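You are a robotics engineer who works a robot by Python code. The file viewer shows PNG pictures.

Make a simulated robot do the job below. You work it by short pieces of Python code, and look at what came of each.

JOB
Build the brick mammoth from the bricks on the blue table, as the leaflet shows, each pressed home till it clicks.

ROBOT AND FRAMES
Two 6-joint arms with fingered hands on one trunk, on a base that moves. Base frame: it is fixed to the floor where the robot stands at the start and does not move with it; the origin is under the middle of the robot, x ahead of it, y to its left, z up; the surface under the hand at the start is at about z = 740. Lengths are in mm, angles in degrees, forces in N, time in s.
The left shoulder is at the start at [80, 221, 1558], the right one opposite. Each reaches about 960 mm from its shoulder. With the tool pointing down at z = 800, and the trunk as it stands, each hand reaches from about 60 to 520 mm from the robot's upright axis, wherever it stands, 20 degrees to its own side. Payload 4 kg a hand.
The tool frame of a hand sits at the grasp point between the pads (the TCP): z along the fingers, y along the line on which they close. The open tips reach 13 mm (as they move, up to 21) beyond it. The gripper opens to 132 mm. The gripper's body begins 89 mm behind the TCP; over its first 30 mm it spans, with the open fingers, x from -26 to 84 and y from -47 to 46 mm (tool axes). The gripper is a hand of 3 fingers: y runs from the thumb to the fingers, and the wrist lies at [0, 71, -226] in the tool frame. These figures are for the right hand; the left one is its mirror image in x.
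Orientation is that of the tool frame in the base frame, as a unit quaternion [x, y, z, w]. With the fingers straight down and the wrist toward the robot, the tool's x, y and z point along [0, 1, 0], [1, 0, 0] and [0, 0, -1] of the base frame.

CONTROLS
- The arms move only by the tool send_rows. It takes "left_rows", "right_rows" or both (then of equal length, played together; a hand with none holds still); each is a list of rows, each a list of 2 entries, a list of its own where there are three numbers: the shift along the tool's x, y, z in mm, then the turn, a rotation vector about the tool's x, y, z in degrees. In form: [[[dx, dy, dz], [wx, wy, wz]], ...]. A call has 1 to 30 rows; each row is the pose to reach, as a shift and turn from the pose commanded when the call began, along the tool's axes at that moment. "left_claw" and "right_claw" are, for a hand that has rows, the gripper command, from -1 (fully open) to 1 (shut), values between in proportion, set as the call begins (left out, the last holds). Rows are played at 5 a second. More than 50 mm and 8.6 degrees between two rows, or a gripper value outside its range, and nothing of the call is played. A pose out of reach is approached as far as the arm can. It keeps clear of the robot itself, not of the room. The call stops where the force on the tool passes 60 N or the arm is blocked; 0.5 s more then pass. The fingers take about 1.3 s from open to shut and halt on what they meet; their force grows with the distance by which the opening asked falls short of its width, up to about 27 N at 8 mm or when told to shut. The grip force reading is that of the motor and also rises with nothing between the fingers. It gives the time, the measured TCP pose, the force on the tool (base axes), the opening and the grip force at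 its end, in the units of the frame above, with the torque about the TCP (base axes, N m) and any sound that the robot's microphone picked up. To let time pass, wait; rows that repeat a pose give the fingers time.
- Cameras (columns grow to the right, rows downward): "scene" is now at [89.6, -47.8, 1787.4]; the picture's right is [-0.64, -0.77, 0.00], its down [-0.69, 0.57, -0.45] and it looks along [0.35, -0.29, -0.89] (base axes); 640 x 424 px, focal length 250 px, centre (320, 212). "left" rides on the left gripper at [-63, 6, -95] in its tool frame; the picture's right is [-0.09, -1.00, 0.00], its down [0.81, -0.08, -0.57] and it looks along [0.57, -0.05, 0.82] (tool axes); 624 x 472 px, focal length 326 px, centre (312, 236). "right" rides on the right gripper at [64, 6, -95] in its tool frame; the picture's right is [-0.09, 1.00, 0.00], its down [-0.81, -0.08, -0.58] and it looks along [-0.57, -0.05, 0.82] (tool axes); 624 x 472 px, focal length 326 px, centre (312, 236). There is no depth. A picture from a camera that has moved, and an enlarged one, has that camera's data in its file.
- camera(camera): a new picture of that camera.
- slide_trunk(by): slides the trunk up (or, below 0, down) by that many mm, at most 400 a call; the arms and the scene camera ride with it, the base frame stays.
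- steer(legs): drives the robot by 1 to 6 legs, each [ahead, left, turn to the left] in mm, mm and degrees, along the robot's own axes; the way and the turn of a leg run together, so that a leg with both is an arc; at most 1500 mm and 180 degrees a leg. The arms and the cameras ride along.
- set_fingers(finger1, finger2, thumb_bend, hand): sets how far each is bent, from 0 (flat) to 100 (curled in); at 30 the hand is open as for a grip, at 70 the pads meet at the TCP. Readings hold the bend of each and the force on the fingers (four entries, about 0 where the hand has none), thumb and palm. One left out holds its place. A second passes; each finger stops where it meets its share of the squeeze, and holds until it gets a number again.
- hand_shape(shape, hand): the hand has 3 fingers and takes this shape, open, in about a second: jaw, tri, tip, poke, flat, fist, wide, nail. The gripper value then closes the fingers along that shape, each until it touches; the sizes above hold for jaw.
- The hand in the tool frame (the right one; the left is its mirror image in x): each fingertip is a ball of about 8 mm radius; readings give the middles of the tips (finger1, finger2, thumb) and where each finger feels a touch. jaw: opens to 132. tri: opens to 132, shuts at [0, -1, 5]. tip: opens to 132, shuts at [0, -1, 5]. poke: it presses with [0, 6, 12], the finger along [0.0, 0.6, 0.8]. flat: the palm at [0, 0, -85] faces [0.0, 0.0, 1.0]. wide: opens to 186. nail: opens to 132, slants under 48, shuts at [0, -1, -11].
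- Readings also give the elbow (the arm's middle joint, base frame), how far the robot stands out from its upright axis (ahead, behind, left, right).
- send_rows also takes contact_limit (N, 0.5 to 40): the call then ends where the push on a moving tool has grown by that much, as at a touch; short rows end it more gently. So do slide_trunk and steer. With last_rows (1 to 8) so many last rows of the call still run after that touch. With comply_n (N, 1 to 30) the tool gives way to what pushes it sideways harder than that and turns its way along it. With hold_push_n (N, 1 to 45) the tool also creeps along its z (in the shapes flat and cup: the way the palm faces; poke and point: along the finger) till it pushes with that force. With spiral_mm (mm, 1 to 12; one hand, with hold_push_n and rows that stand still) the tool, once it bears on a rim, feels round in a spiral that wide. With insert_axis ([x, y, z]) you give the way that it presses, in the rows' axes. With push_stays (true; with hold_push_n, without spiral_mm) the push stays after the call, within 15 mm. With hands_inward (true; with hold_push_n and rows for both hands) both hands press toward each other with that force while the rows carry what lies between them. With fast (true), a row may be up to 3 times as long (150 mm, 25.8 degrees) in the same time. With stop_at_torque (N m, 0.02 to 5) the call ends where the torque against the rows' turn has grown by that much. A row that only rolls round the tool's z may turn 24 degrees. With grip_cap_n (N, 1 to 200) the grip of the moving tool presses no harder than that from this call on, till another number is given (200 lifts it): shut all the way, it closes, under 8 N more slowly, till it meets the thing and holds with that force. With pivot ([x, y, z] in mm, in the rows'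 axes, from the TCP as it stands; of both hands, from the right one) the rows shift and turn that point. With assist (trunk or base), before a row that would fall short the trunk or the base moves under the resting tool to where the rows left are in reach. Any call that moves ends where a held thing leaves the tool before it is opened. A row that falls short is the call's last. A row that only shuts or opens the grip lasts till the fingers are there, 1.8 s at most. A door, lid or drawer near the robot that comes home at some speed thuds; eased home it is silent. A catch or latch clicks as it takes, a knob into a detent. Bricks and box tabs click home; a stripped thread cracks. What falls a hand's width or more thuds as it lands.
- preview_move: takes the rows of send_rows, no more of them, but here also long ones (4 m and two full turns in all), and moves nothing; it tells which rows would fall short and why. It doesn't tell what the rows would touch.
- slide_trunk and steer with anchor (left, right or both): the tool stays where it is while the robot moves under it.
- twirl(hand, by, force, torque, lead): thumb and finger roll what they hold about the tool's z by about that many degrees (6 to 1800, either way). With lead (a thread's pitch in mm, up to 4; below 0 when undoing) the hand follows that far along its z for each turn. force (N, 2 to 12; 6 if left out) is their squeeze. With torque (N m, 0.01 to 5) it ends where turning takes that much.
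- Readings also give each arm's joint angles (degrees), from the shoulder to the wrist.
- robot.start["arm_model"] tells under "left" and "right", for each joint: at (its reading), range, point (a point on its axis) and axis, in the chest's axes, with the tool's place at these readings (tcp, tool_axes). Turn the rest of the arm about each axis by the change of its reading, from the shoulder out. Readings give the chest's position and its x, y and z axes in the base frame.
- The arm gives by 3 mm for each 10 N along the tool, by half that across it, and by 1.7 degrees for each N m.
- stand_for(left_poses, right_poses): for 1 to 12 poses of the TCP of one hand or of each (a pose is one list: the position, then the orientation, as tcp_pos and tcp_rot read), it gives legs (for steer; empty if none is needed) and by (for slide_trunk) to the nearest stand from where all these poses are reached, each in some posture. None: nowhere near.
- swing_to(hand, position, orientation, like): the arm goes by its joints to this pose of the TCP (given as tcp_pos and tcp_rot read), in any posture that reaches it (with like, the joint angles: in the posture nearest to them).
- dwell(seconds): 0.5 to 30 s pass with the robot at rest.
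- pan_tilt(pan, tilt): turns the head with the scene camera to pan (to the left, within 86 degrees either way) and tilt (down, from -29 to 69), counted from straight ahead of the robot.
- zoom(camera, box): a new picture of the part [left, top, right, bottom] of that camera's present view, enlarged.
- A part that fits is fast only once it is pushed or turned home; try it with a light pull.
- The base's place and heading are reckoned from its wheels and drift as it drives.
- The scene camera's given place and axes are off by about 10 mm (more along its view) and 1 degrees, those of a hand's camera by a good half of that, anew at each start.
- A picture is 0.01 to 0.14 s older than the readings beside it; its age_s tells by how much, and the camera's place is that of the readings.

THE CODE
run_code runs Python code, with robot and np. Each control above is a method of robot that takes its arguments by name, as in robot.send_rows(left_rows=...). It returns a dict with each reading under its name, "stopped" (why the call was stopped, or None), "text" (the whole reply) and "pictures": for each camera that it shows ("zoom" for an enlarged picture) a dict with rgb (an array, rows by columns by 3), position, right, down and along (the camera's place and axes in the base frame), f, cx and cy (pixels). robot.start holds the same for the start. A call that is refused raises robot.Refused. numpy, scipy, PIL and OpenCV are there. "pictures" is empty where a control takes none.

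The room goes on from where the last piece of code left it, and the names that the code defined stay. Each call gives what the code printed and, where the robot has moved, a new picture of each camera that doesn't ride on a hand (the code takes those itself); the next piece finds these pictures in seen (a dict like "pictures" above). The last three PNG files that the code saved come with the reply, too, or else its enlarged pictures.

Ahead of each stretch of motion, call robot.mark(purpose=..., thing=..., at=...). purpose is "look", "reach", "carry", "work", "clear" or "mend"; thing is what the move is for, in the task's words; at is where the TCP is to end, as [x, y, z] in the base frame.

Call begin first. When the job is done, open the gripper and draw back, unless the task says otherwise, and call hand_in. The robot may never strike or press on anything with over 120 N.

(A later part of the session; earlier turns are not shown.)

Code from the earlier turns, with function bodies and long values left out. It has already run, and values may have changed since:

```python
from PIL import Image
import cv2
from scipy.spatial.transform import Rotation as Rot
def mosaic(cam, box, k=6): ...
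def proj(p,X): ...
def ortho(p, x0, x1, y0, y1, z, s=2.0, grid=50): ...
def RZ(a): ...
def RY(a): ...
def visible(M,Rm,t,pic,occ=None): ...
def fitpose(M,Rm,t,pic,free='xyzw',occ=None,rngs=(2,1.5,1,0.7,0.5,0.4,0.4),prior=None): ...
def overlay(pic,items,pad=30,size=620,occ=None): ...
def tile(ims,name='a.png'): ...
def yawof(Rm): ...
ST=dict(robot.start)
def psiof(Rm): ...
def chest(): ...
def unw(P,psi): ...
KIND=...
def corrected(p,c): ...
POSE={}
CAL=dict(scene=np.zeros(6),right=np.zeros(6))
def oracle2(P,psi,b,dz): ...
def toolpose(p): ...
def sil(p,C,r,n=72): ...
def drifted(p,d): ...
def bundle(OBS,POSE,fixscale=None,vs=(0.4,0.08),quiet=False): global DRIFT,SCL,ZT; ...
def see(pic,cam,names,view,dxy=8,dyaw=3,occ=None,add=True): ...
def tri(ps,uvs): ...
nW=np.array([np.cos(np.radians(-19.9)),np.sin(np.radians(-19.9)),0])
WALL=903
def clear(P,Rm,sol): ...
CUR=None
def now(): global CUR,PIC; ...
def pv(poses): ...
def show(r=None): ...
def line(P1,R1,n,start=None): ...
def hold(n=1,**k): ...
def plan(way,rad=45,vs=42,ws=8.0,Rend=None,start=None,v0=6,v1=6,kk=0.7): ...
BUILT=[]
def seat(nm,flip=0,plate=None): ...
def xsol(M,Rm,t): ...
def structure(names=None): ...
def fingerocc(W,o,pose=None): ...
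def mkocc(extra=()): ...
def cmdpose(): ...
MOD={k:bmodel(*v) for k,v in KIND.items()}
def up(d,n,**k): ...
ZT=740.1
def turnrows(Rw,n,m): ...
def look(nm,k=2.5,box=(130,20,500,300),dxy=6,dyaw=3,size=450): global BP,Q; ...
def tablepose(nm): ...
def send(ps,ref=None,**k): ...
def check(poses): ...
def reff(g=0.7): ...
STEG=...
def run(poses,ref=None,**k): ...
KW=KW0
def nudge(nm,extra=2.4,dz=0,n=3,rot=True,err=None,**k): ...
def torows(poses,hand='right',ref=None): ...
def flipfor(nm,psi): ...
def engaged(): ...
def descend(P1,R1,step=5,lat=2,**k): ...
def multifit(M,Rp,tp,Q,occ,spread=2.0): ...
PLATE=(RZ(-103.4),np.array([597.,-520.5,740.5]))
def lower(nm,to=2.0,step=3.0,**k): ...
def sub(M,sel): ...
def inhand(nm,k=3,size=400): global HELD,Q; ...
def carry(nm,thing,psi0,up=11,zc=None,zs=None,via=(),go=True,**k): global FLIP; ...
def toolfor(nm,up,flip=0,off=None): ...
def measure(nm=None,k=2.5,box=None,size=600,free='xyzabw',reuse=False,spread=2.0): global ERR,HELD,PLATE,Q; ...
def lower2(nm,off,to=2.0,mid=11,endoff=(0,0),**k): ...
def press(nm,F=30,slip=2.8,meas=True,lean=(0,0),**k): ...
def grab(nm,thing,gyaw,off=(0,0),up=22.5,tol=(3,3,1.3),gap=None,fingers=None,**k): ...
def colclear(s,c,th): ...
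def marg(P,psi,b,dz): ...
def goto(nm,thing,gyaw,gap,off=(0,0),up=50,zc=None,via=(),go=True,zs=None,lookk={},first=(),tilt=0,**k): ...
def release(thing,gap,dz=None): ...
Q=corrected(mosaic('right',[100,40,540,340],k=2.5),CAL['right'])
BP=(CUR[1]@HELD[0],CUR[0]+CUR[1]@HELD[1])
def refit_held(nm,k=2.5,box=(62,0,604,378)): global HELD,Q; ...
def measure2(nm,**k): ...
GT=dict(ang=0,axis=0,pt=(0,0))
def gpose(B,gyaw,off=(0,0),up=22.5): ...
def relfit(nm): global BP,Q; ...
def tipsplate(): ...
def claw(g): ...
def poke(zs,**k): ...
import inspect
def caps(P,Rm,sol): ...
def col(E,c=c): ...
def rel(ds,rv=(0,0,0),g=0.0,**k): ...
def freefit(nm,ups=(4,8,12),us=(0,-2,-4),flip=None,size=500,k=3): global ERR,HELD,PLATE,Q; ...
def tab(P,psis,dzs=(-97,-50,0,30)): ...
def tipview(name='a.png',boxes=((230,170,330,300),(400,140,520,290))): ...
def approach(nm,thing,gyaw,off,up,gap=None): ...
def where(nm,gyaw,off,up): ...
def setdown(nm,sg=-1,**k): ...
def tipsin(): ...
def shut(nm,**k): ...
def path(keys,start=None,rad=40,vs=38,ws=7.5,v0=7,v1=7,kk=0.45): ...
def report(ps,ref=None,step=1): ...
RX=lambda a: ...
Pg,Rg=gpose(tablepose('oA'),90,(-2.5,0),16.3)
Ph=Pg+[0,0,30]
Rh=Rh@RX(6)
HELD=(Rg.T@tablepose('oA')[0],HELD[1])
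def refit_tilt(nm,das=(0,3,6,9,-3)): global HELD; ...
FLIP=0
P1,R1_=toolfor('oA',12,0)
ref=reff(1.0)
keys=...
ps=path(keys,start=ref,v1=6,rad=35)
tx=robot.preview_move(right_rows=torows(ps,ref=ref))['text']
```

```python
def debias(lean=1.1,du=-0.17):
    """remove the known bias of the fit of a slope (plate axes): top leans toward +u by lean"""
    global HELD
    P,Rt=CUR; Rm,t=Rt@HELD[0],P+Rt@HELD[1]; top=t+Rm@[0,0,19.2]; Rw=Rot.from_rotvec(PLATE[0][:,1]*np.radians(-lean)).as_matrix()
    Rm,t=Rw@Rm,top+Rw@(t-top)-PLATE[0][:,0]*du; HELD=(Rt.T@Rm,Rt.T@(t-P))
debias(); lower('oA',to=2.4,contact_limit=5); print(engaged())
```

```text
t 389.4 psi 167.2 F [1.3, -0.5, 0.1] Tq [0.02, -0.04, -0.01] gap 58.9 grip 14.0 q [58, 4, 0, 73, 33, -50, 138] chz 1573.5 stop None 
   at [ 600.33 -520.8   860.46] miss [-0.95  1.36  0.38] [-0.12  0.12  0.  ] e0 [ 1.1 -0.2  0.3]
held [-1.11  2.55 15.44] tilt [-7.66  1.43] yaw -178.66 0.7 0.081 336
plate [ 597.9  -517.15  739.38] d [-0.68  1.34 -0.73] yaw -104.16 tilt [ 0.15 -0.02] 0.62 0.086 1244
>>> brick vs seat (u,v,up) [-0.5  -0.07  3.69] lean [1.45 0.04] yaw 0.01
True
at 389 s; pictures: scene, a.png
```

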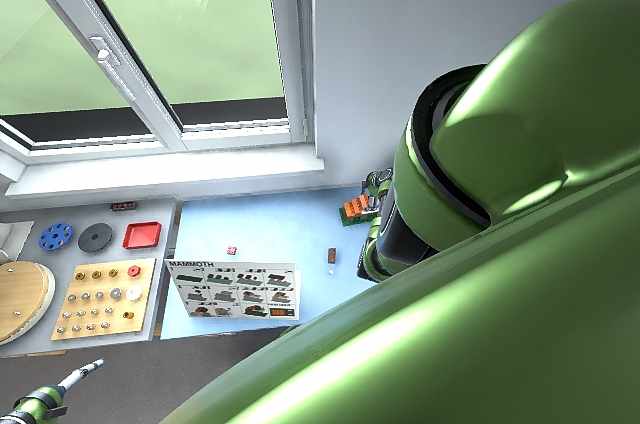

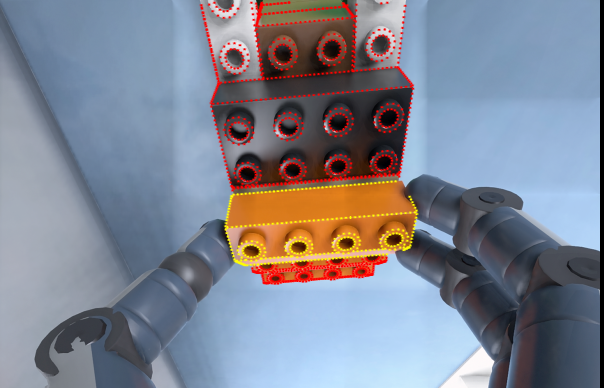

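```python
robot.mark(purpose='work',thing='last orange slope',at=list(toolfor('oA',0,FLIP)[0]))
poke([1.3,2.6])
print(press('oA',32,right_claw=1,grip_cap_n=200)); print(ST['right_fingertips'],ST['right_finger forces'])
```

```text
t 390.0 psi 167.2 F [-0.2, -0.6, 6.1] Tq [0.0, 0.03, 0.03] gap 58.9 grip 13.3 q [58, 4, 0, 73, 33, -50, 137] chz 1573.5 stop None 
t 392.3 psi 167.3 F [0.3, -1.6, 1.3] Tq [-0.01, 0.04, 0.04] gap 58.6 grip 27.4 q [57, 4, 0, 72, 33, -50, 137] chz 1573.2 stop None ['heard: click']
held [-1.24  3.6  14.43] tilt [-7.84  1.67] yaw -178.55 0.71 0.086 336
plate [ 598.47 -517.11  741.69] d [0.57 0.04 2.31] yaw -104.17 tilt [ 0.17 -0.08] 0.68 0.082 1248
>>> brick vs seat (u,v,up) [-0.53 -0.06  0.04] lean [ 1.22 -0.13] yaw -0.02
True
[[12.5, 41.3, 4.2], [-12.0, 40.3, 5.0], [0.0, -33.4, 3.3]] [12.1, 14.8, 0.0, 0.0, 27.9, 0.0]
at 392 s; pictures: scene, a.png
```

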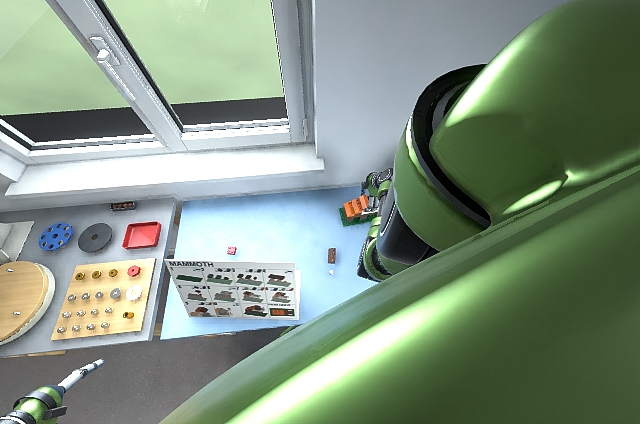

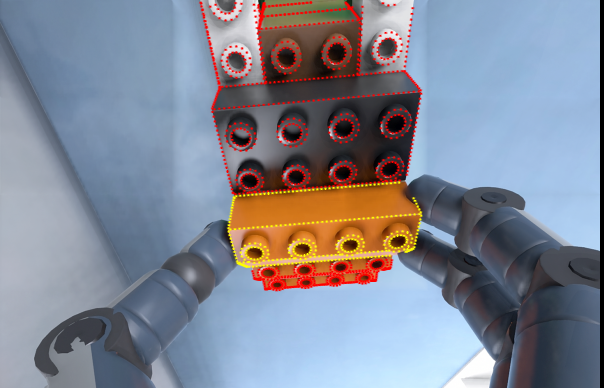

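```python
BUILT.append('oA'); GT['ang']=0
release('last orange slope',82)
ps=goto('sb','brown 2x4 slope',-90,None,off=(0.3,0),up=48,zc=830,zs=912,via=[(560,-450,908,-150)],rad=45)
if ps is not None: report(ps,step=2)
else: Image.fromarray(PIC['rgb']).save('r.png')
```

```text
t 393.8 psi 167.3 F [0.1, -1.2, 0.4] Tq [-0.02, -0.04, 0.03] gap 81.6 grip 0.0 q [58, 4, 0, 72, 34, -49, 137] chz 1573.4 stop None 
   ff [0.0, 0.0, 0.0, 0.0, 0.0, 0.0]
25 rows; qmin [  26.   -7.   69.   12. -109.   16.] max [ 57.   4.  87.  40. -50. 139.] leaf,wall,column [128.  87. 162.] tilt 9
t 399.5 psi -29.6 F [-0.6, 0.4, -0.9] Tq [0.0, 0.02, -0.03] gap 81.6 grip 0.1 q [26, -5, 0, 69, 12, -102, 17] chz 1574.4 stop None 
   at [ 474.36 -301.69  787.4 ] miss [ 0.53  1.76 -0.7 ] [-0.2   0.02 -0.16] e0 [-1.6  0.7 -0. ]
sb [ 473.42 -303.4   739.8 ] yaw 60.55 d [-0.3  0.3] 0.66 0.085 348
at 399 s; pictures: scene, a.png, r.png
```

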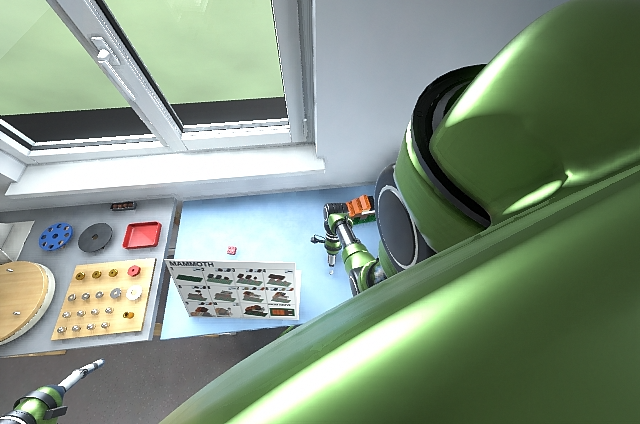

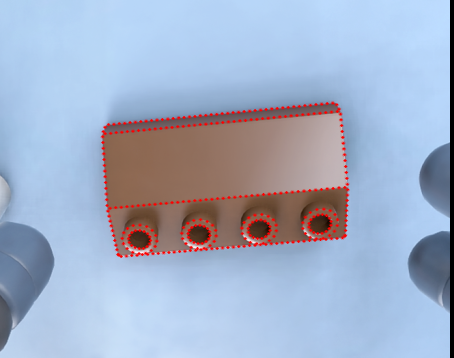

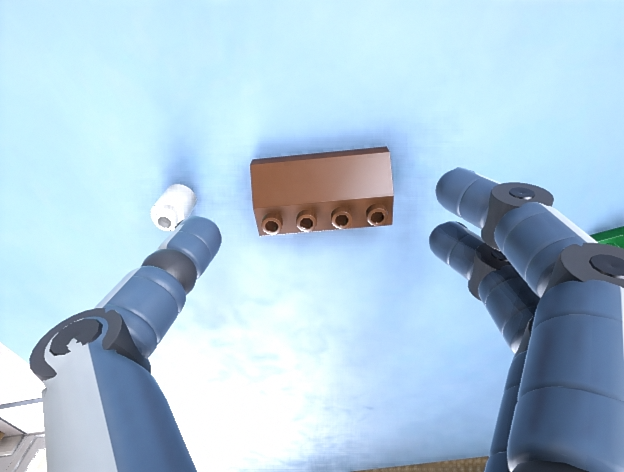

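```python
BPsb=BP
look('rA',k=4,box=(110,140,250,280),dxy=6,size=400); POSE['rA'][:2]=BP[1][:2]; BPr=BP; BP=BPsb
print('rA in slope frame',(BP[0].T@(BPr[1]-BP[1])).round(1)); print(MOD['rA'].keys(),MOD['rA']['a'],MOD['rA']['h'])
```

```text
rA [ 411.16 -268.69  740.77] yaw -1.25 d [0.9 0.4] 0.52 0.056 56
rA in slope frame [-0.4 71.3  1. ]
dict_keys(['P', 'T', 'K', 'solids', 'studs', 'a', 'b', 'h', 'kind', 'nu', 'nv']) 7.73 19.2
at 399 s; pictures: a.png
```

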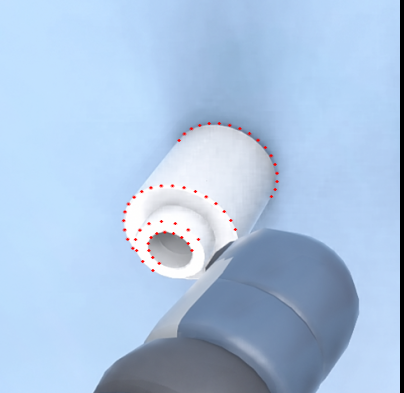

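```python
approach('sb','brown 2x4 slope',-90,(0.2,-0.8),15.6,gap=72)
Image.fromarray(PIC['rgb']).save('r.png')
```

```text
t 401.4 psi -29.2 F [0.3, -0.8, 0.0] Tq [0.01, 0.02, 0.0] gap 70.9 grip 0.2 q [26, -2, 0, 59, 11, -96, 14] chz 1574.4 stop None 
   at [ 474.8  -305.48  754.08] miss [ 0.58 -1.86 -1.32] [ 0.18 -0.09  0.34] e0 [1.8 1.6 0.2]
   to go (tool axes) [ 0.38 -0.4  -0.76] 0.56 yaw -0.29 tips in brick [[11.9, -45.5, 10.3], [-11.8, -45.4, 9.3], [-0.6, 43.5, 10.5]]
at 401 s; pictures: scene, a.png, r.png
```

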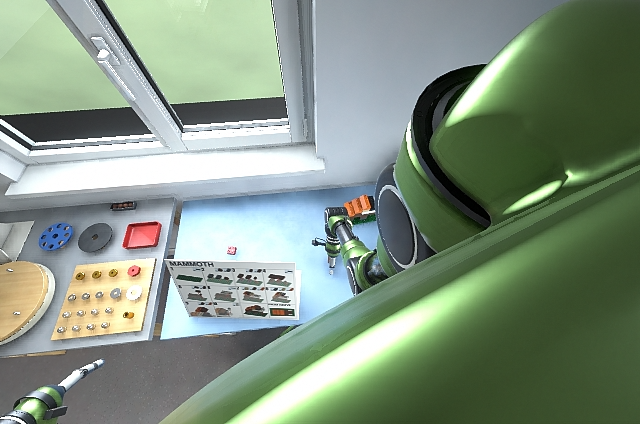

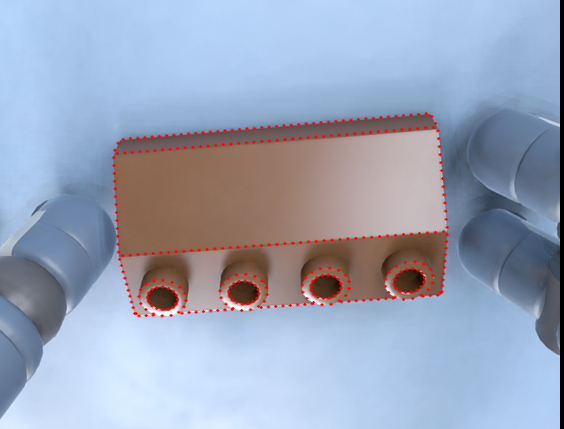

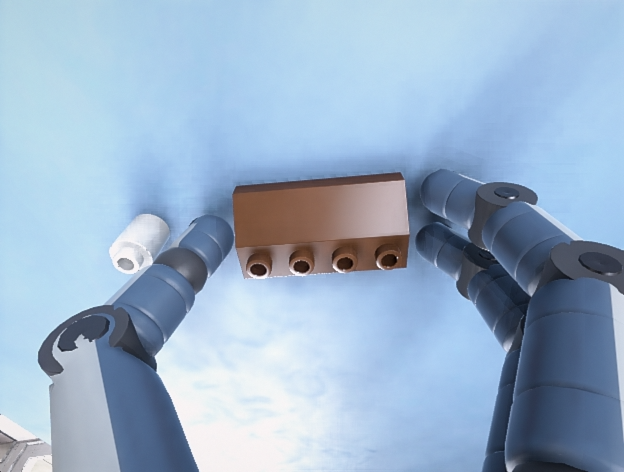

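```python
inl=shut('sb',grip_cap_n=11); ff=ST['right_finger forces']
if inl>0.5 and np.abs(HELD[0][:2,2]).max()*57.3<4 and ff[4]>8:
    OFF=np.array([6.,0,0])
    ps=carry('sb','brown 2x4 slope',166,up=13,zs=835,zc=912,via=[(520,-460,910,-140)],rad=40)
```

```text
t 402.7 psi -29.2 F [0.3, 0.4, 0.0] Tq [0.0, 0.03, 0.0] gap 58.5 grip 11.6 q [26, -2, 0, 59, 11, -96, 14] chz 1574.4 stop None 
   at [ 474.64 -305.32  753.98] tips [[12.0, 38.4, 5.2], [-12.0, 38.1, 4.8], [0.3, -38.2, 4.3]] ff [5.2, 5.3, 0.0, 0.1, 10.0, 0.0] [[12.2, 32.5, 5.1], [-10.8, 33.4, 6.5], [0.7, -30.8, 3.9]]
held [ 0.12  0.74 14.57] tilt [ 0.1  -0.07] yaw 0.03 0.64 0.077 330
[[11.9, -37.7, 9.3], [-12.1, -37.4, 9.7], [0.1, 38.9, 10.3]]
26 rows; qmin [  27.   -8.   60.   11. -110.   14.] max [ 60.   2.  93.  40. -45. 139.] leaf,wall,column [129.  88. 158.] tilt 0
t 408.4 psi 165.8 F [-0.4, -0.3, 0.0] Tq [-0.01, 0.02, 0.01] gap 58.5 grip 11.0 q [58, 2, 0, 78, 26, -46, 139] chz 1573.1 stop None 
   at [ 589.18 -553.46  871.27] miss [-1.12  0.71 -0.36] [-0.13  0.02 -0.06] e0 [-0.1 -0.9 -1.4]
held [-0.01  0.58 14.75] tilt [0.5 0.1] yaw 0.16 0.59 0.079 331
plate [ 597.04 -517.06  740.46] d [-1.42  0.05 -1.23] yaw -104.17 tilt [ 0.11 -0.04] 0.61 0.087 1954
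>>> brick vs seat (u,v,up) [ 5.23  0.45 13.67] lean [ 0.29 -0.1 ] yaw -0.18
at 408 s; pictures: scene, a.png
```

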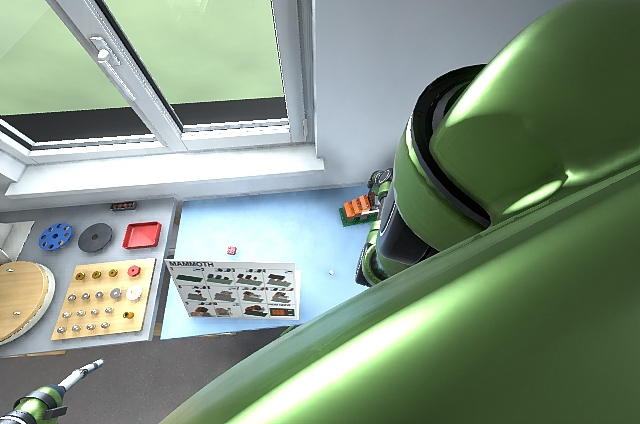

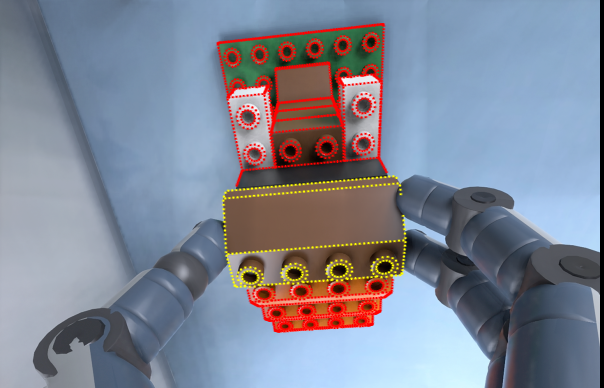

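```python
OFF=np.zeros(3)
setdown('sb',sg=1)
```

```text
t 409.9 psi 165.8 F [0.3, 0.1, 0.7] Tq [0.03, 0.0, 0.03] gap 58.5 grip 11.4 q [57, 2, 0, 76, 26, -44, 138] chz 1573.1 stop None 
   at [ 589.3  -548.59  860.25] miss [-0.75 -0.39  0.45] [ 0.18 -0.06 -0.18] e0 [ 0.9  0.2 -0.5]
held [ 0.02  0.61 14.66] tilt [0.37 0.13] yaw 0.19 0.62 0.08 331
plate [ 596.07 -517.74  739.51] d [-0.97 -0.69 -0.95] yaw -104.33 tilt [0.19 0.05] 0.61 0.087 1955
>>> brick vs seat (u,v,up) [-0.14  0.09  3.62] lean [ 0.17 -0.11] yaw -0.05
True
at 410 s; pictures: scene, a.png
```

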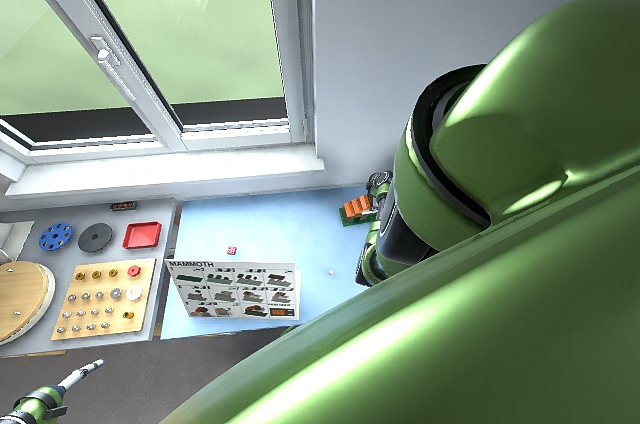

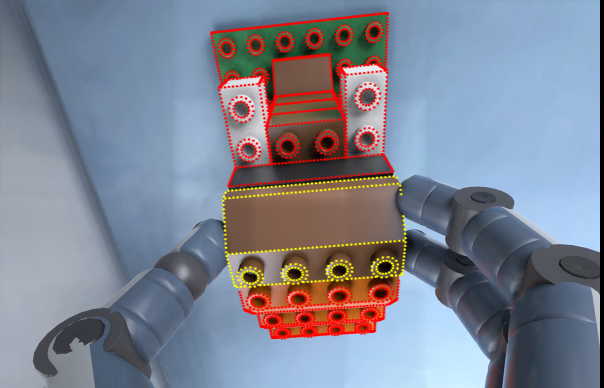

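```python
robot.mark(purpose='work',thing='brown 2x4 slope',at=list(toolfor('sb',0,FLIP)[0]))
poke([1.3,2.6])
print(press('sb',32,right_claw=1,grip_cap_n=200)); print(ST['right_fingertips'],ST['right_finger forces'])
```

```text
t 410.5 psi 165.8 F [-1.4, 1.9, 5.1] Tq [-0.02, 0.04, 0.0] gap 58.4 grip 10.8 q [57, 2, 0, 75, 26, -44, 138] chz 1573.7 stop None 
t 412.6 psi 165.6 F [0.8, 0.5, 2.8] Tq [-0.02, 0.06, -0.04] gap 57.8 grip 27.3 q [57, 2, 0, 74, 26, -43, 138] chz 1572.7 stop None ['heard: click']
held [-0.76  1.8  13.28] tilt [2.28 1.03] yaw 0.42 0.65 0.091 326
plate [ 596.99 -518.04  740.03] d [ 0.92 -0.29  0.52] yaw -104.33 tilt [ 0.12 -0.15] 0.64 0.085 1897
>>> brick vs seat (u,v,up) [-0.83  0.26 -0.03] lean [ 1.84 -0.84] yaw -0.35
True
[[12.0, 38.4, 5.2], [-12.2, 38.8, 5.4], [-0.4, -35.4, 3.3]] [14.0, 13.7, 0.1, 0.0, 28.5, 0.1]
at 413 s; pictures: scene, a.png
```

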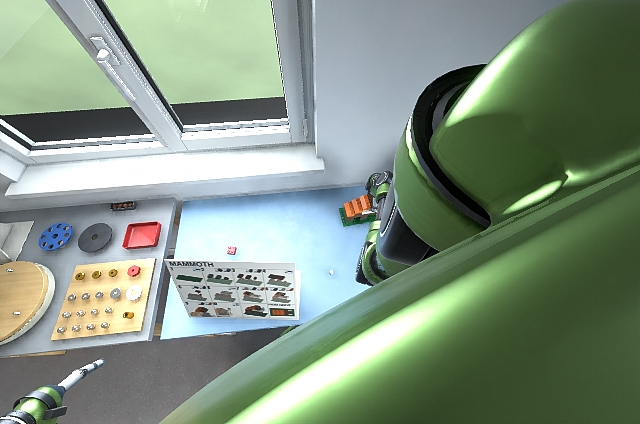

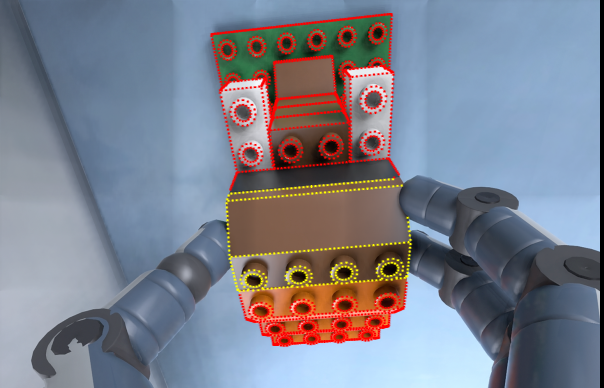

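```python
q=corrected(mosaic('right',[270,140,500,330],k=5),CAL['right'])
Rs,ts=seat('sb',0)
o=fitpose(MOD['sb'],Rs,ts,q,free='xyzabw',occ=mkocc(),rngs=(0.7,0.5,0.4,0.4)); Rr=PLATE[0].T@o[0]
print((PLATE[0].T@(o[1]-ts)).round(2),(Rr[:2,2]*57.3).round(2),o[2]['inl'])
im=(255*(q['rgb']/255.)**0.6).astype(np.uint8).copy(); v=visible(MOD['sb'],Rs,ts,q,mkocc())
for p_ in proj(q,MOD['sb']['P'][v]@Rs.T+ts)-.5: cv2.circle(im,(int(p_[0]*16),int(p_[1]*16)),16,(255,255,0),-1,cv2.LINE_AA,4)
tile([im])
```

```text
[-1.02  0.06 -0.24] [ 1.95 -0.27] 0.65
at 413 s; pictures: a.png
```

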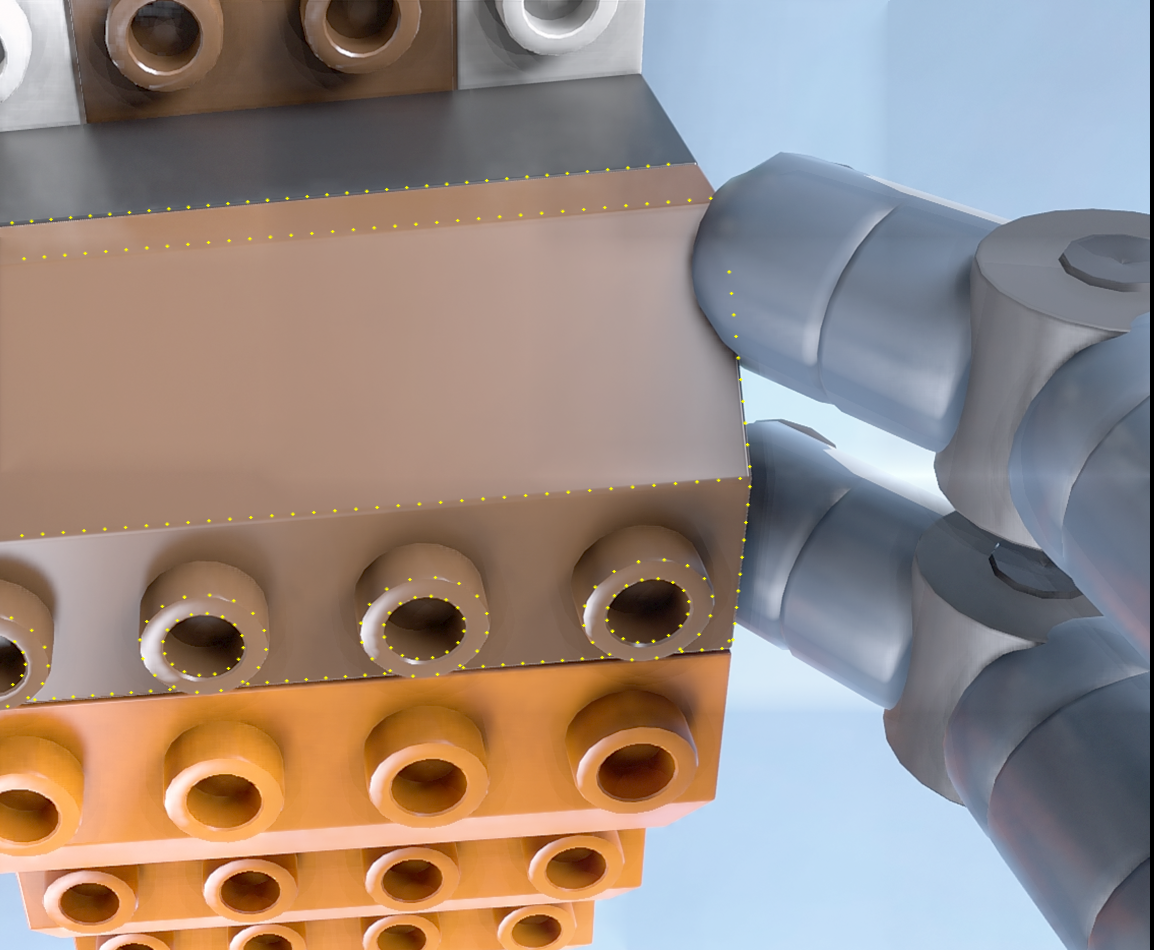

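```python
BUILT.append('sb')
q=corrected(mosaic('right',[0,0,624,472],k=2),CAL['right'])
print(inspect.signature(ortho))
im=ortho(q,480,820,-800,-420,ZT,2.5,grid=50)
tile([im]); print(WALL,nW,np.array(STEG).round() if np.array(STEG).size<30 else (np.array(STEG).min(0),np.array(STEG).max(0)))
c,th=chest()
tab(np.array([411,-269,761.]),(-45,-60,-75,-90,-105),(-85,-40,15))
```

```text
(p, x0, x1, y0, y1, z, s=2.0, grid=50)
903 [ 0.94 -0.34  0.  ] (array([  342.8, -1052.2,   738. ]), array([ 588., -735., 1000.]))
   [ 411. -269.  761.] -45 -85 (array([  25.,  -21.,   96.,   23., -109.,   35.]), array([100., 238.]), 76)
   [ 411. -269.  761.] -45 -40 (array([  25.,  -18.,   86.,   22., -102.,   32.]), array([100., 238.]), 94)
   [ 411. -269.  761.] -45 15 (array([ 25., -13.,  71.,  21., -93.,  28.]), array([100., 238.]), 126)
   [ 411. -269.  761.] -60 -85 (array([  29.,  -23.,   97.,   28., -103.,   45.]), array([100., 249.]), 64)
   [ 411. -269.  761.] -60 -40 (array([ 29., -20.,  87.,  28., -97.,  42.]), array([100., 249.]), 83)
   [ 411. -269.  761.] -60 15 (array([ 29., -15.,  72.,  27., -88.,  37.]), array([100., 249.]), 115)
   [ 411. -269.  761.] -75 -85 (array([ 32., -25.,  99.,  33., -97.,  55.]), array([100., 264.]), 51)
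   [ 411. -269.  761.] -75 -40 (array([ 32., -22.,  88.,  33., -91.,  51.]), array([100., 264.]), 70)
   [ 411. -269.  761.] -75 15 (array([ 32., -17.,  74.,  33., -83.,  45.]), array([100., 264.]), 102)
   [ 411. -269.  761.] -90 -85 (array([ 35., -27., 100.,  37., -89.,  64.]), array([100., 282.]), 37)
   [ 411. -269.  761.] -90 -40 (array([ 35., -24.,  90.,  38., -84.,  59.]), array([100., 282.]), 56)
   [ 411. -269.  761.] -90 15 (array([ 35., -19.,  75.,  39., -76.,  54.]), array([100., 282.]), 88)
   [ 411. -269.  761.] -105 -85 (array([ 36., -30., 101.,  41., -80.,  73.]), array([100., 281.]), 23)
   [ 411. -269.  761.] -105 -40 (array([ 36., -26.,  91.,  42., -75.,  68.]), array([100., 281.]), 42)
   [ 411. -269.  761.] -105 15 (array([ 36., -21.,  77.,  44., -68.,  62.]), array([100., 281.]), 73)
at 413 s; pictures: a.png
```

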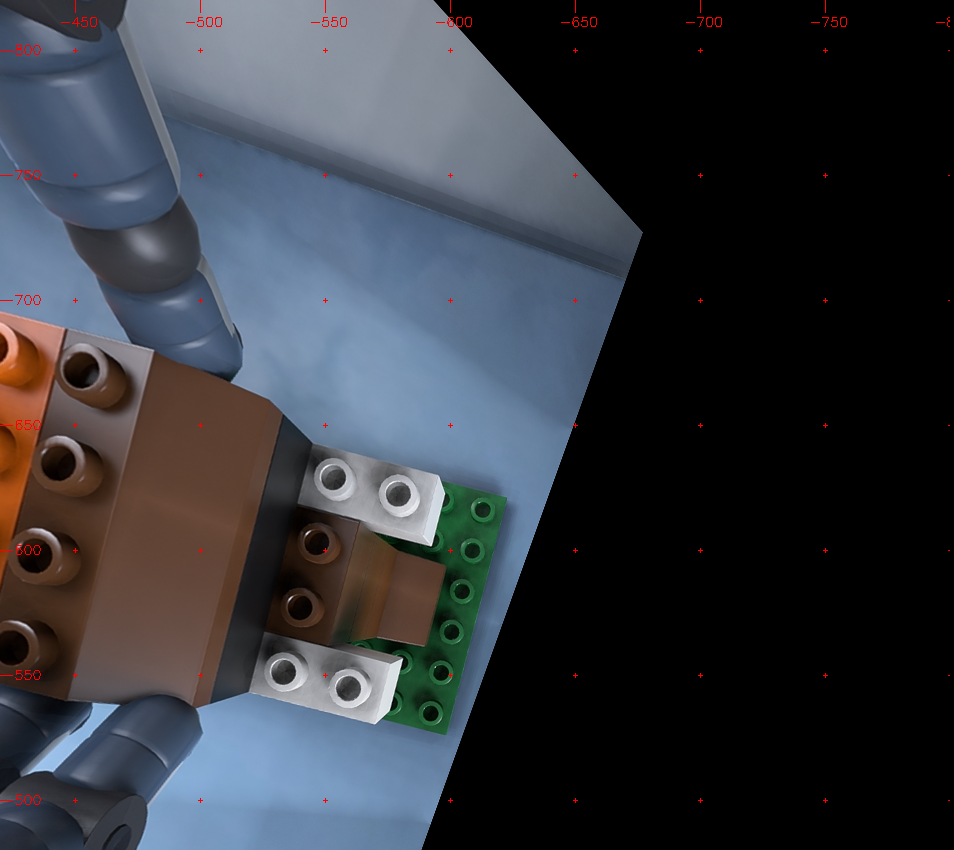

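```python
import copy
Mr=copy.deepcopy(MOD['rA']); print(np.unique(Mr['K'],return_counts=True),np.unique(Mr['P'][:,2].round(2)),np.unique(np.hypot(*Mr['P'][:,:2].T).round(2)))
rr=np.hypot(*Mr['P'][:,:2].T); Mr['P'][rr>7,:2]*=7.8/7.73; MOD['rA']=Mr; MOD['rB']=Mr
POSE['rA'][2]=0; POSE['rB'][2]=0; relfit.wide=False
release('brown 2x4 slope',80)
ref=reff(1.0); psi=-78; o2=-2.5*np.array([np.cos(np.radians(psi)),np.sin(np.radians(psi))])
P1,R1_=gpose(tablepose('rA'),psi,o2,48)
ps=plan([(*ref[0][:2],912,None),(530,-455,908,-160),(*P1[:2],822,psi),(*P1,psi)],start=ref,Rend=R1_,kk=0.45,v0=7,v1=8,rad=45); report(ps,ref=ref,step=3)
```

```text
(array([0, 1, 2, 3]), array([16, 16, 32, 32])) [ 0.   19.2  23.37] [2.93 4.6  7.73]
t 413.7 psi 165.6 F [0.5, 0.0, 0.3] Tq [0.0, -0.02, 0.02] gap 78.9 grip 0.1 q [57, 2, 0, 74, 26, -43, 138] chz 1573.0 stop None 
   ff [0.1, 0.0, 0.0, 0.0, 0.0, 0.0]
[ 591. -549.  863.] 166 (array([ 56.,   2.,  75.,  25., -43., 139.]), array([144.,  90.]), 223)
[ 575. -525.  909.] 175 (array([ 57.,  -3.,  89.,  28., -55., 133.]), array([173., 114.]), 190)
[ 535. -463.  906.] -162 (array([ 57., -11.,  96.,  37., -67., 111.]), array([213., 149.]), 144)
[ 500. -408.  887.] -140 (array([ 55., -15.,  97.,  41., -77.,  91.]), array([205., 189.]), 117)
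[ 467. -355.  862.] -117 (array([ 50., -19.,  95.,  40., -85.,  74.]), array([166., 201.]), 96)
[ 433. -302.  838.] -94 (array([ 41., -22.,  92.,  36., -89.,  60.]), array([114., 242.]), 74)
[ 411. -267.  798.] -78 (array([ 32., -21.,  84.,  34., -87.,  51.]), array([ 90., 272.]), 76)
every row is in reach
right fingertips at the last pose, as now bent (base frame): [[432.0, -310.0, 783.0], [409.0, -315.0, 783.0], [401.0, -219.0, 784.0]]
at 414 s; pictures: scene
```

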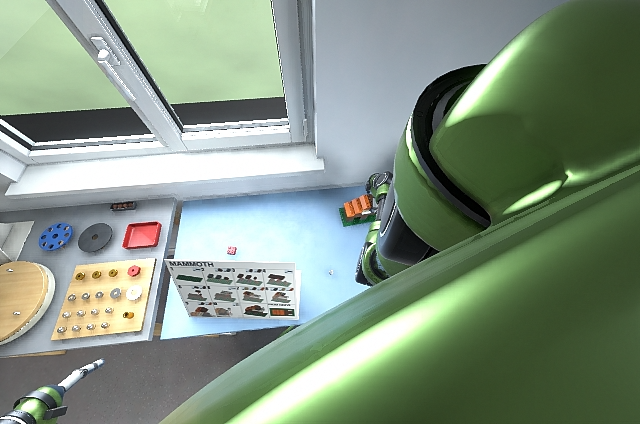

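```python
robot.mark(purpose='reach',thing='white round brick',at=list(P1)); r=send(ps,ref=ref)
if not r['stopped']: look('rA',k=6,box=(260,130,360,250),size=500)
```

```text
t 418.4 psi -78.0 F [-1.1, -0.3, 0.8] Tq [0.01, 0.02, -0.02] gap 79.1 grip 0.1 q [32, -20, 0, 82, 34, -85, 50] chz 1573.2 stop None 
   at [ 411.62 -265.81  787.43] miss [ 0.98  0.44 -0.67] [-0.19 -0.09  0.02] e0 [-0.6  1.2  0.7]
rA [ 409.86 -269.69  739.22] yaw 0.00 d [-1.3 -1. ] 0.65 0.039 82
at 418 s; pictures: scene, a.png
```

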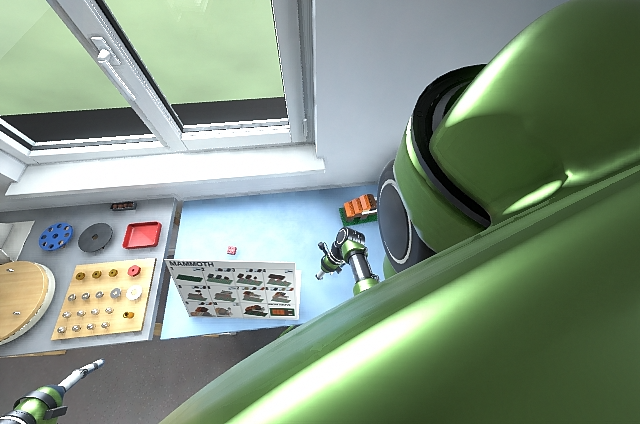

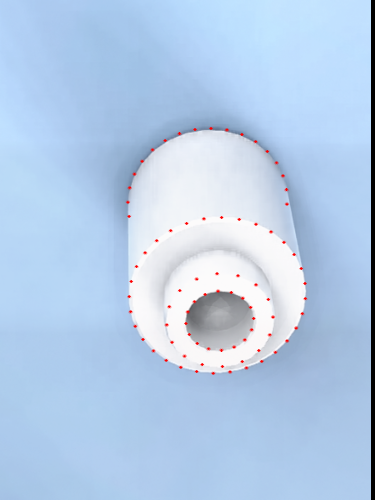

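```python
def dense(M,n=3):
    M2=dict(M); P=[];T=[];K=[]
    for j in range(n):
        for p_,t_,k_ in zip(M['P'],M['T'],M['K']):
            step=360/((M['K']==k_).sum()); Rz_=RZ(step*j/n); P.append(Rz_@p_); T.append(Rz_@t_); K.append(k_)
    M2.update(P=np.array(P),T=np.array(T),K=np.array(K)); return M2
MOD['rA']=MOD['rB']=dense(Mr)
def rfit(nm,free='xyz',box=(262,150,362,290),size=560):
    global Q,BP
    Q=corrected(mosaic('right',list(box),k=6),CAL['right']); best=None
    for d in ([0,0,0],[1.5,0,0],[-1.5,0,0],[0,1.5,0],[0,-1.5,0]):
        o=fitpose(MOD[nm],BP[0],BP[1]+d,Q,free=free,occ=mkocc(),rngs=(2,1.5,1,0.7,0.5,0.4,0.4))
        if best is None or o[2]['inl']>best[2]['inl']: best=o
    BP=best[:2]; tl=CUR[1].T@(BP[1]-CUR[0]); print('round in tool',tl.round(2),'axis',((CUR[1].T@BP[0])[:2,2]*57.3).round(1),best[2]['inl'],best[2]['n'],'tips',ST['right_fingertips'],'z',BP[1][2].round(2))
    tile([overlay(Q,[(MOD[nm],*BP)],size=size,pad=200,occ=mkocc())]); return tl
P1,R1_=gpose(BP,psi,o2,18.0)
r=descend(P1,R1_,contact_limit=4,right_claw=claw(34)); tl=rfit('rA')
```

```text
t 420.3 psi -78.0 F [0.8, 0.0, -0.1] Tq [0.01, 0.0, 0.01] gap 34.3 grip 0.0 q [33, -18, 0, 74, 34, -81, 47] chz 1573.2 stop None 
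   at [ 408.52 -268.04  758.68] miss [-0.82 -0.8   1.46] [-0.08 -0.03  0.04] e0 [1.2 0.8 0.1]
round in tool [ 0.26  1.4  17.85] axis [0.  0.1] 0.62 234 tips [[12.1, 24.9, 4.7], [-11.8, 23.9, 5.5], [0.3, -26.0, 3.8]] z 740.84
at 420 s; pictures: scene, a.png
```

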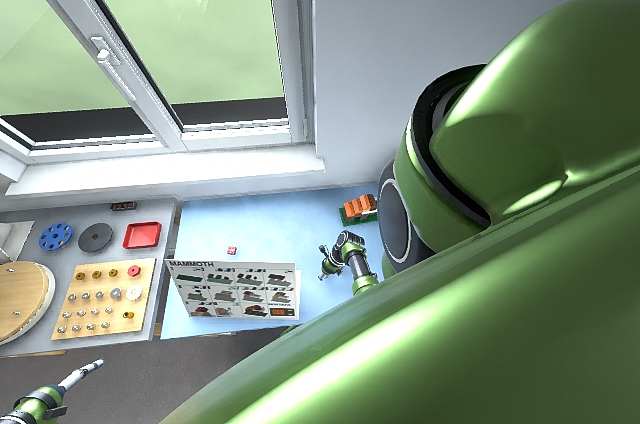

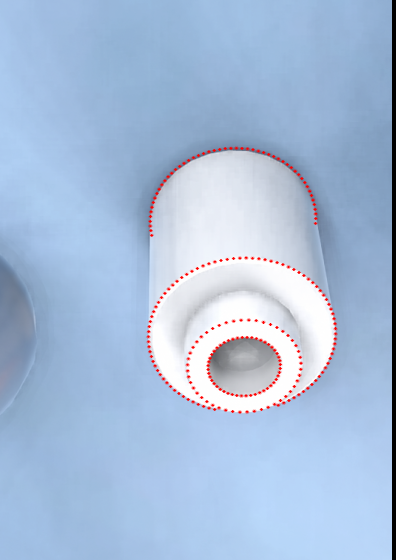

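```python
hold(right_claw=1,grip_cap_n=4); tl=rfit('rA',free='xyzab')
```

```text
t 422.2 psi -78.0 F [-0.6, 0.7, -0.3] Tq [0.05, 0.01, 0.01] gap 7.5 grip 3.5 q [33, -18, 0, 74, 34, -81, 47] chz 1573.2 stop None 
   at [ 408.65 -267.95  758.66] tips [[11.7, 14.4, 5.0], [-12.2, 9.7, 5.7], [-0.2, -10.7, 4.2]] ff [1.9, 1.1, 0.0, 0.0, 2.7, 0.0] [[6.7, 9.2, 4.8], [-5.8, 6.5, 5.0], [0.1, -4.8, 4.0]]
round in tool [ 0.97  3.38 16.98] axis [-0.   3.4] 0.68 205 tips [[11.7, 14.4, 5.0], [-12.2, 9.7, 5.7], [-0.2, -10.7, 4.2]] z 741.68
at 422 s; pictures: scene, a.png
```

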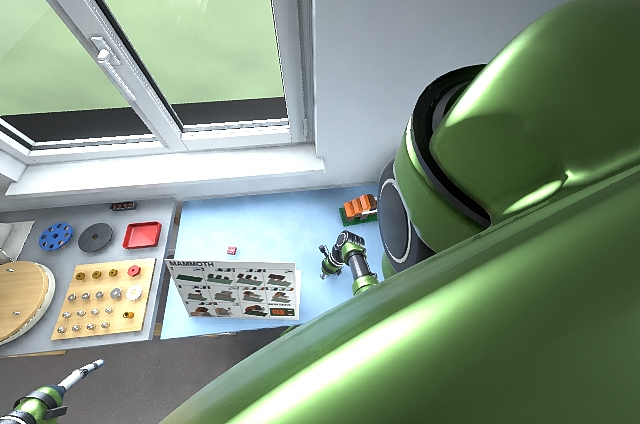

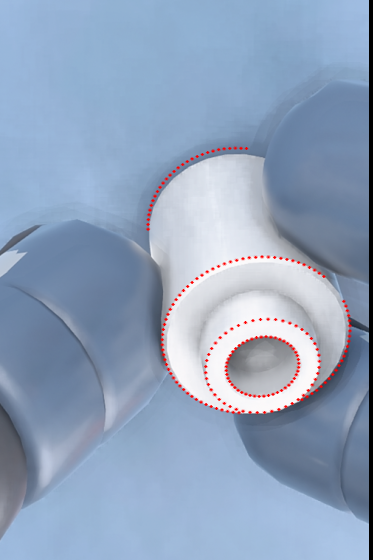

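```python
def rheld(nm,size=560,reuse=False):
    """pose of the held round, from several starting tilts"""
    global HELD,Q
    if not reuse: Q=corrected(mosaic('right',[262,150,362,290],k=6),CAL['right'])
    P,Rt=CUR; Rm0,t0=Rt@HELD[0],P+Rt@HELD[1]; top=t0+Rm0@[0,0,20]; best=None
    for a in (0,2,-2,4,-4):
      for b in (0,2.5,-2.5):
        Rw=Rot.from_rotvec(Rt@np.radians([b,a,0])).as_matrix(); o=fitpose(MOD[nm],Rw@Rm0,top+Rw@(t0-top),Q,free='xyzab',occ=mkocc(),rngs=(1.2,0.8,0.5,0.4,0.4))
        sc=o[2]['inl']-0.3*o[2]['rms']
        if best is None or sc>best[0]: best=(sc,o)
    Rm,t,inf=best[1]; HELD=(Rt.T@Rm,Rt.T@(t-P)); print('held',HELD[1].round(2),'tilt',(HELD[0][:2,2]*57.3).round(2),inf['inl'],inf['rms'],inf['n'],ST['right_fingertips'],ST['right_finger forces'])
    return overlay(Q,[(MOD[nm],Rm,t)],size=size,pad=200,occ=mkocc())
HELD=(CUR[1].T@BP[0],CUR[1].T@(BP[1]-CUR[0])); im=rheld('rA'); tile([im],'b.png')
def flipto(nm,psi): 
    f=0
    for i in range(3): f+=((psi-psiof(toolfor(nm,0,f)[1]))+180)%360-180
    return f
OFF=np.zeros(3); FLIP=flipto('rA',178); P1,R1_=toolfor('rA',13,FLIP); psi=unw(P1,psiof(R1_)); print(P1,psi)
ref=reff(1.0)
ps=plan([(*ref[0][:2],815,None),(450,-340,860,-100),(510,-490,898,-155),(*P1[:2],892,psi),(*P1,psi)],start=ref,Rend=R1_,kk=0.45,v0=7,v1=6,rad=35); report(ps,ref=ref,step=3)
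```

```text
held [ 1.05  3.25 16.95] tilt [-0.18  3.69] 0.7 0.047 205 [[11.7, 14.4, 5.0], [-12.2, 9.7, 5.7], [-0.2, -10.7, 4.2]] [1.9, 1.1, 0.0, 0.0, 2.7, 0.0]
[ 560.53 -581.31  852.85] -181.99999999999932
[ 409. -267.  768.] -78 (array([ 32., -18.,  76.,  34., -82.,  48.]), array([ 96., 270.]), 94)
[ 421. -288.  828.] -84 (array([ 38., -22.,  91.,  34., -91.,  55.]), array([102., 261.]), 71)
[ 459. -363.  866.] -108 (array([ 51., -18.,  95.,  37., -91.,  68.]), array([171., 204.]), 102)
[ 485. -428.  882.] -132 (array([ 59., -13.,  94.,  38., -84.,  83.]), array([209., 202.]), 130)
[ 514. -495.  896.] -156 (array([ 62.,  -7.,  91.,  37., -74., 101.]), array([204., 178.]), 164)
[ 555. -571.  887.] -179 (array([ 63.,   3.,  79.,  32., -61., 120.]), array([122., 118.]), 226)
[ 561. -581.  853.] 178 (array([ 63.,   7.,  69.,  33., -53., 118.]), array([105., 107.]), 246)
every row is in reach
right fingertips at the last pose, as now bent (base frame): [[545.0, -594.0, 846.0], [550.0, -570.0, 846.0], [571.0, -583.0, 846.0]]
at 422 s; pictures: scene, b.png
```

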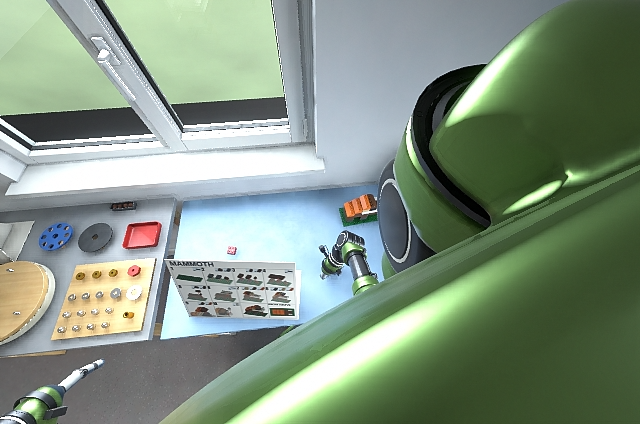

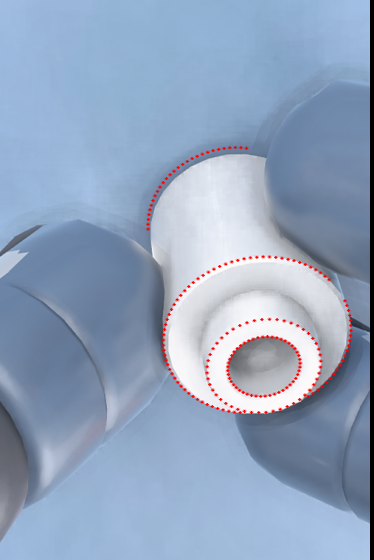

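```python
print(KW)
P,Rt=CUR
for t0 in ([0.3,3.3,17.9],[0.0,3.3,18.3]):
    o=fitpose(MOD['rA'],Rt@HELD[0],P+Rt@np.array(t0),Q,free='xyzab',occ=mkocc(),rngs=(.6,.4,.3,.3)); inf=o[2]
    print((Rt.T@(o[1]-P)).round(2),((Rt.T@o[0])[:2,2]*57.3).round(2),inf['inl'],inf['rms'],[(k,int((inf['K']==k).sum()),np.median(inf['r'][inf['K']==k]).round(2),inf['w'][inf['K']==k].mean().round(2)) for k in range(4)])
tile([overlay(Q,[(MOD['rA'],o[0],o[1])],size=800,pad=60,occ=mkocc())])
```

```text
[1.  0.9 0.5 0.1 0.4]
[ 0.97  3.49 16.89] [0.13 3.08] 0.65 0.04 [(0, 48, (-0.0), (0.97)), (1, 48, (0.01), (0.48)), (2, 82, (0.01), (0.32)), (3, 28, (0.07), (0.02))]
[ 0.99  3.49 16.88] [0.12 3.09] 0.67 0.045 [(0, 48, (-0.0), (0.92)), (1, 48, (0.0), (0.49)), (2, 82, (0.01), (0.33)), (3, 28, (0.31), (0.02))]
at 422 s; pictures: a.png
```

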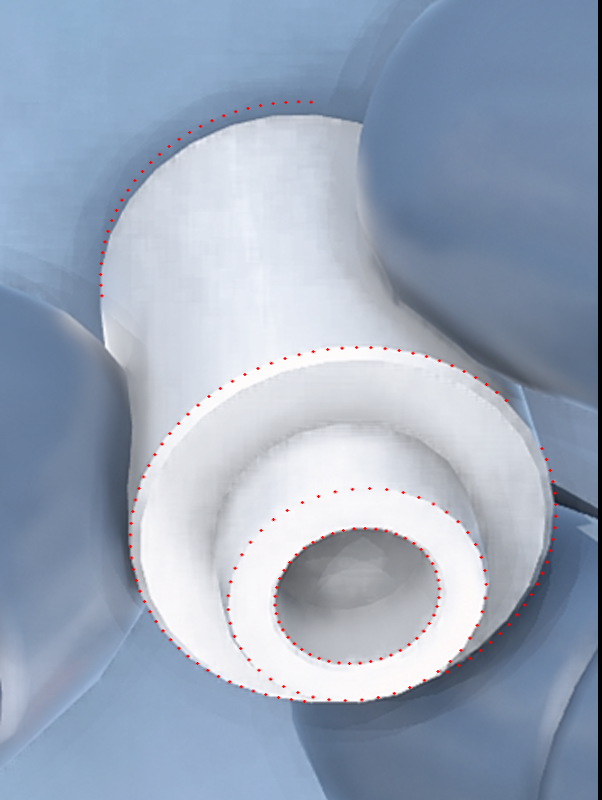

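```python
KWs=KW.copy()
def wround(f,*a,**k):
    KW[3]=1.5
    try: return f(*a,**k)
    finally: KW[:]=KWs
im=wround(rheld,'rA',reuse=True); tile([im],'b.png')
FLIP=flipto('rA',178); P1,R1_=toolfor('rA',13,FLIP); psi=unw(P1,psiof(R1_)); print(P1,psi)
ref=reff(1.0)
ps=plan([(*ref[0][:2],815,None),(455,-335,860,-98),(510,-490,898,-155),(*P1[:2],892,psi),(*P1,psi)],start=ref,Rend=R1_,kk=0.45,v0=7,v1=6,rad=35)
tx=robot.preview_move(right_rows=torows(ps,ref=ref))['text']
if 'every row' in tx:
    robot.mark(purpose='carry',thing='white round brick',at=list(P1)); r=send(ps,ref=ref)
    im2=wround(rheld,'rA'); tile([im,im2],'b.png'); relfit.wide=True; measure(None)
```

```text
held [-0.03  3.41 17.54] tilt [1.45 3.33] 0.8 0.067 203 [[11.7, 14.4, 5.0], [-12.2, 9.7, 5.7], [-0.2, -10.7, 4.2]] [1.9, 1.1, 0.0, 0.0, 2.7, 0.0]
[ 560.61 -581.89  853.44] -181.99999999999955
t 426.7 psi 178.0 F [0.0, -0.7, -0.8] Tq [0.01, 0.01, 0.04] gap 5.5 grip 2.8 q [64, 5, 0, 70, 32, -53, 118] chz 1573.2 stop None 
   at [ 559.44 -582.21  850.84] miss [-1.17 -0.32 -2.6 ] [0.24 0.27 0.02] e0 [-0.8 -1.2 -0.4]
held [ 0.45  3.53 18.21] tilt [-1.09  0.57] 0.8 0.065 200 [[11.7, 13.0, 5.6], [-11.3, 8.3, 5.3], [0.6, -11.7, 3.3]] [2.1, 1.4, 0.1, 0.1, 2.4, 0.1]
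plate [ 596.05 -517.65  740.34] d [-0.94  0.39  0.31] yaw -104.40 tilt [0.17 0.05] 0.59 0.098 1383
at 427 s; pictures: scene, b.png, a.png
```

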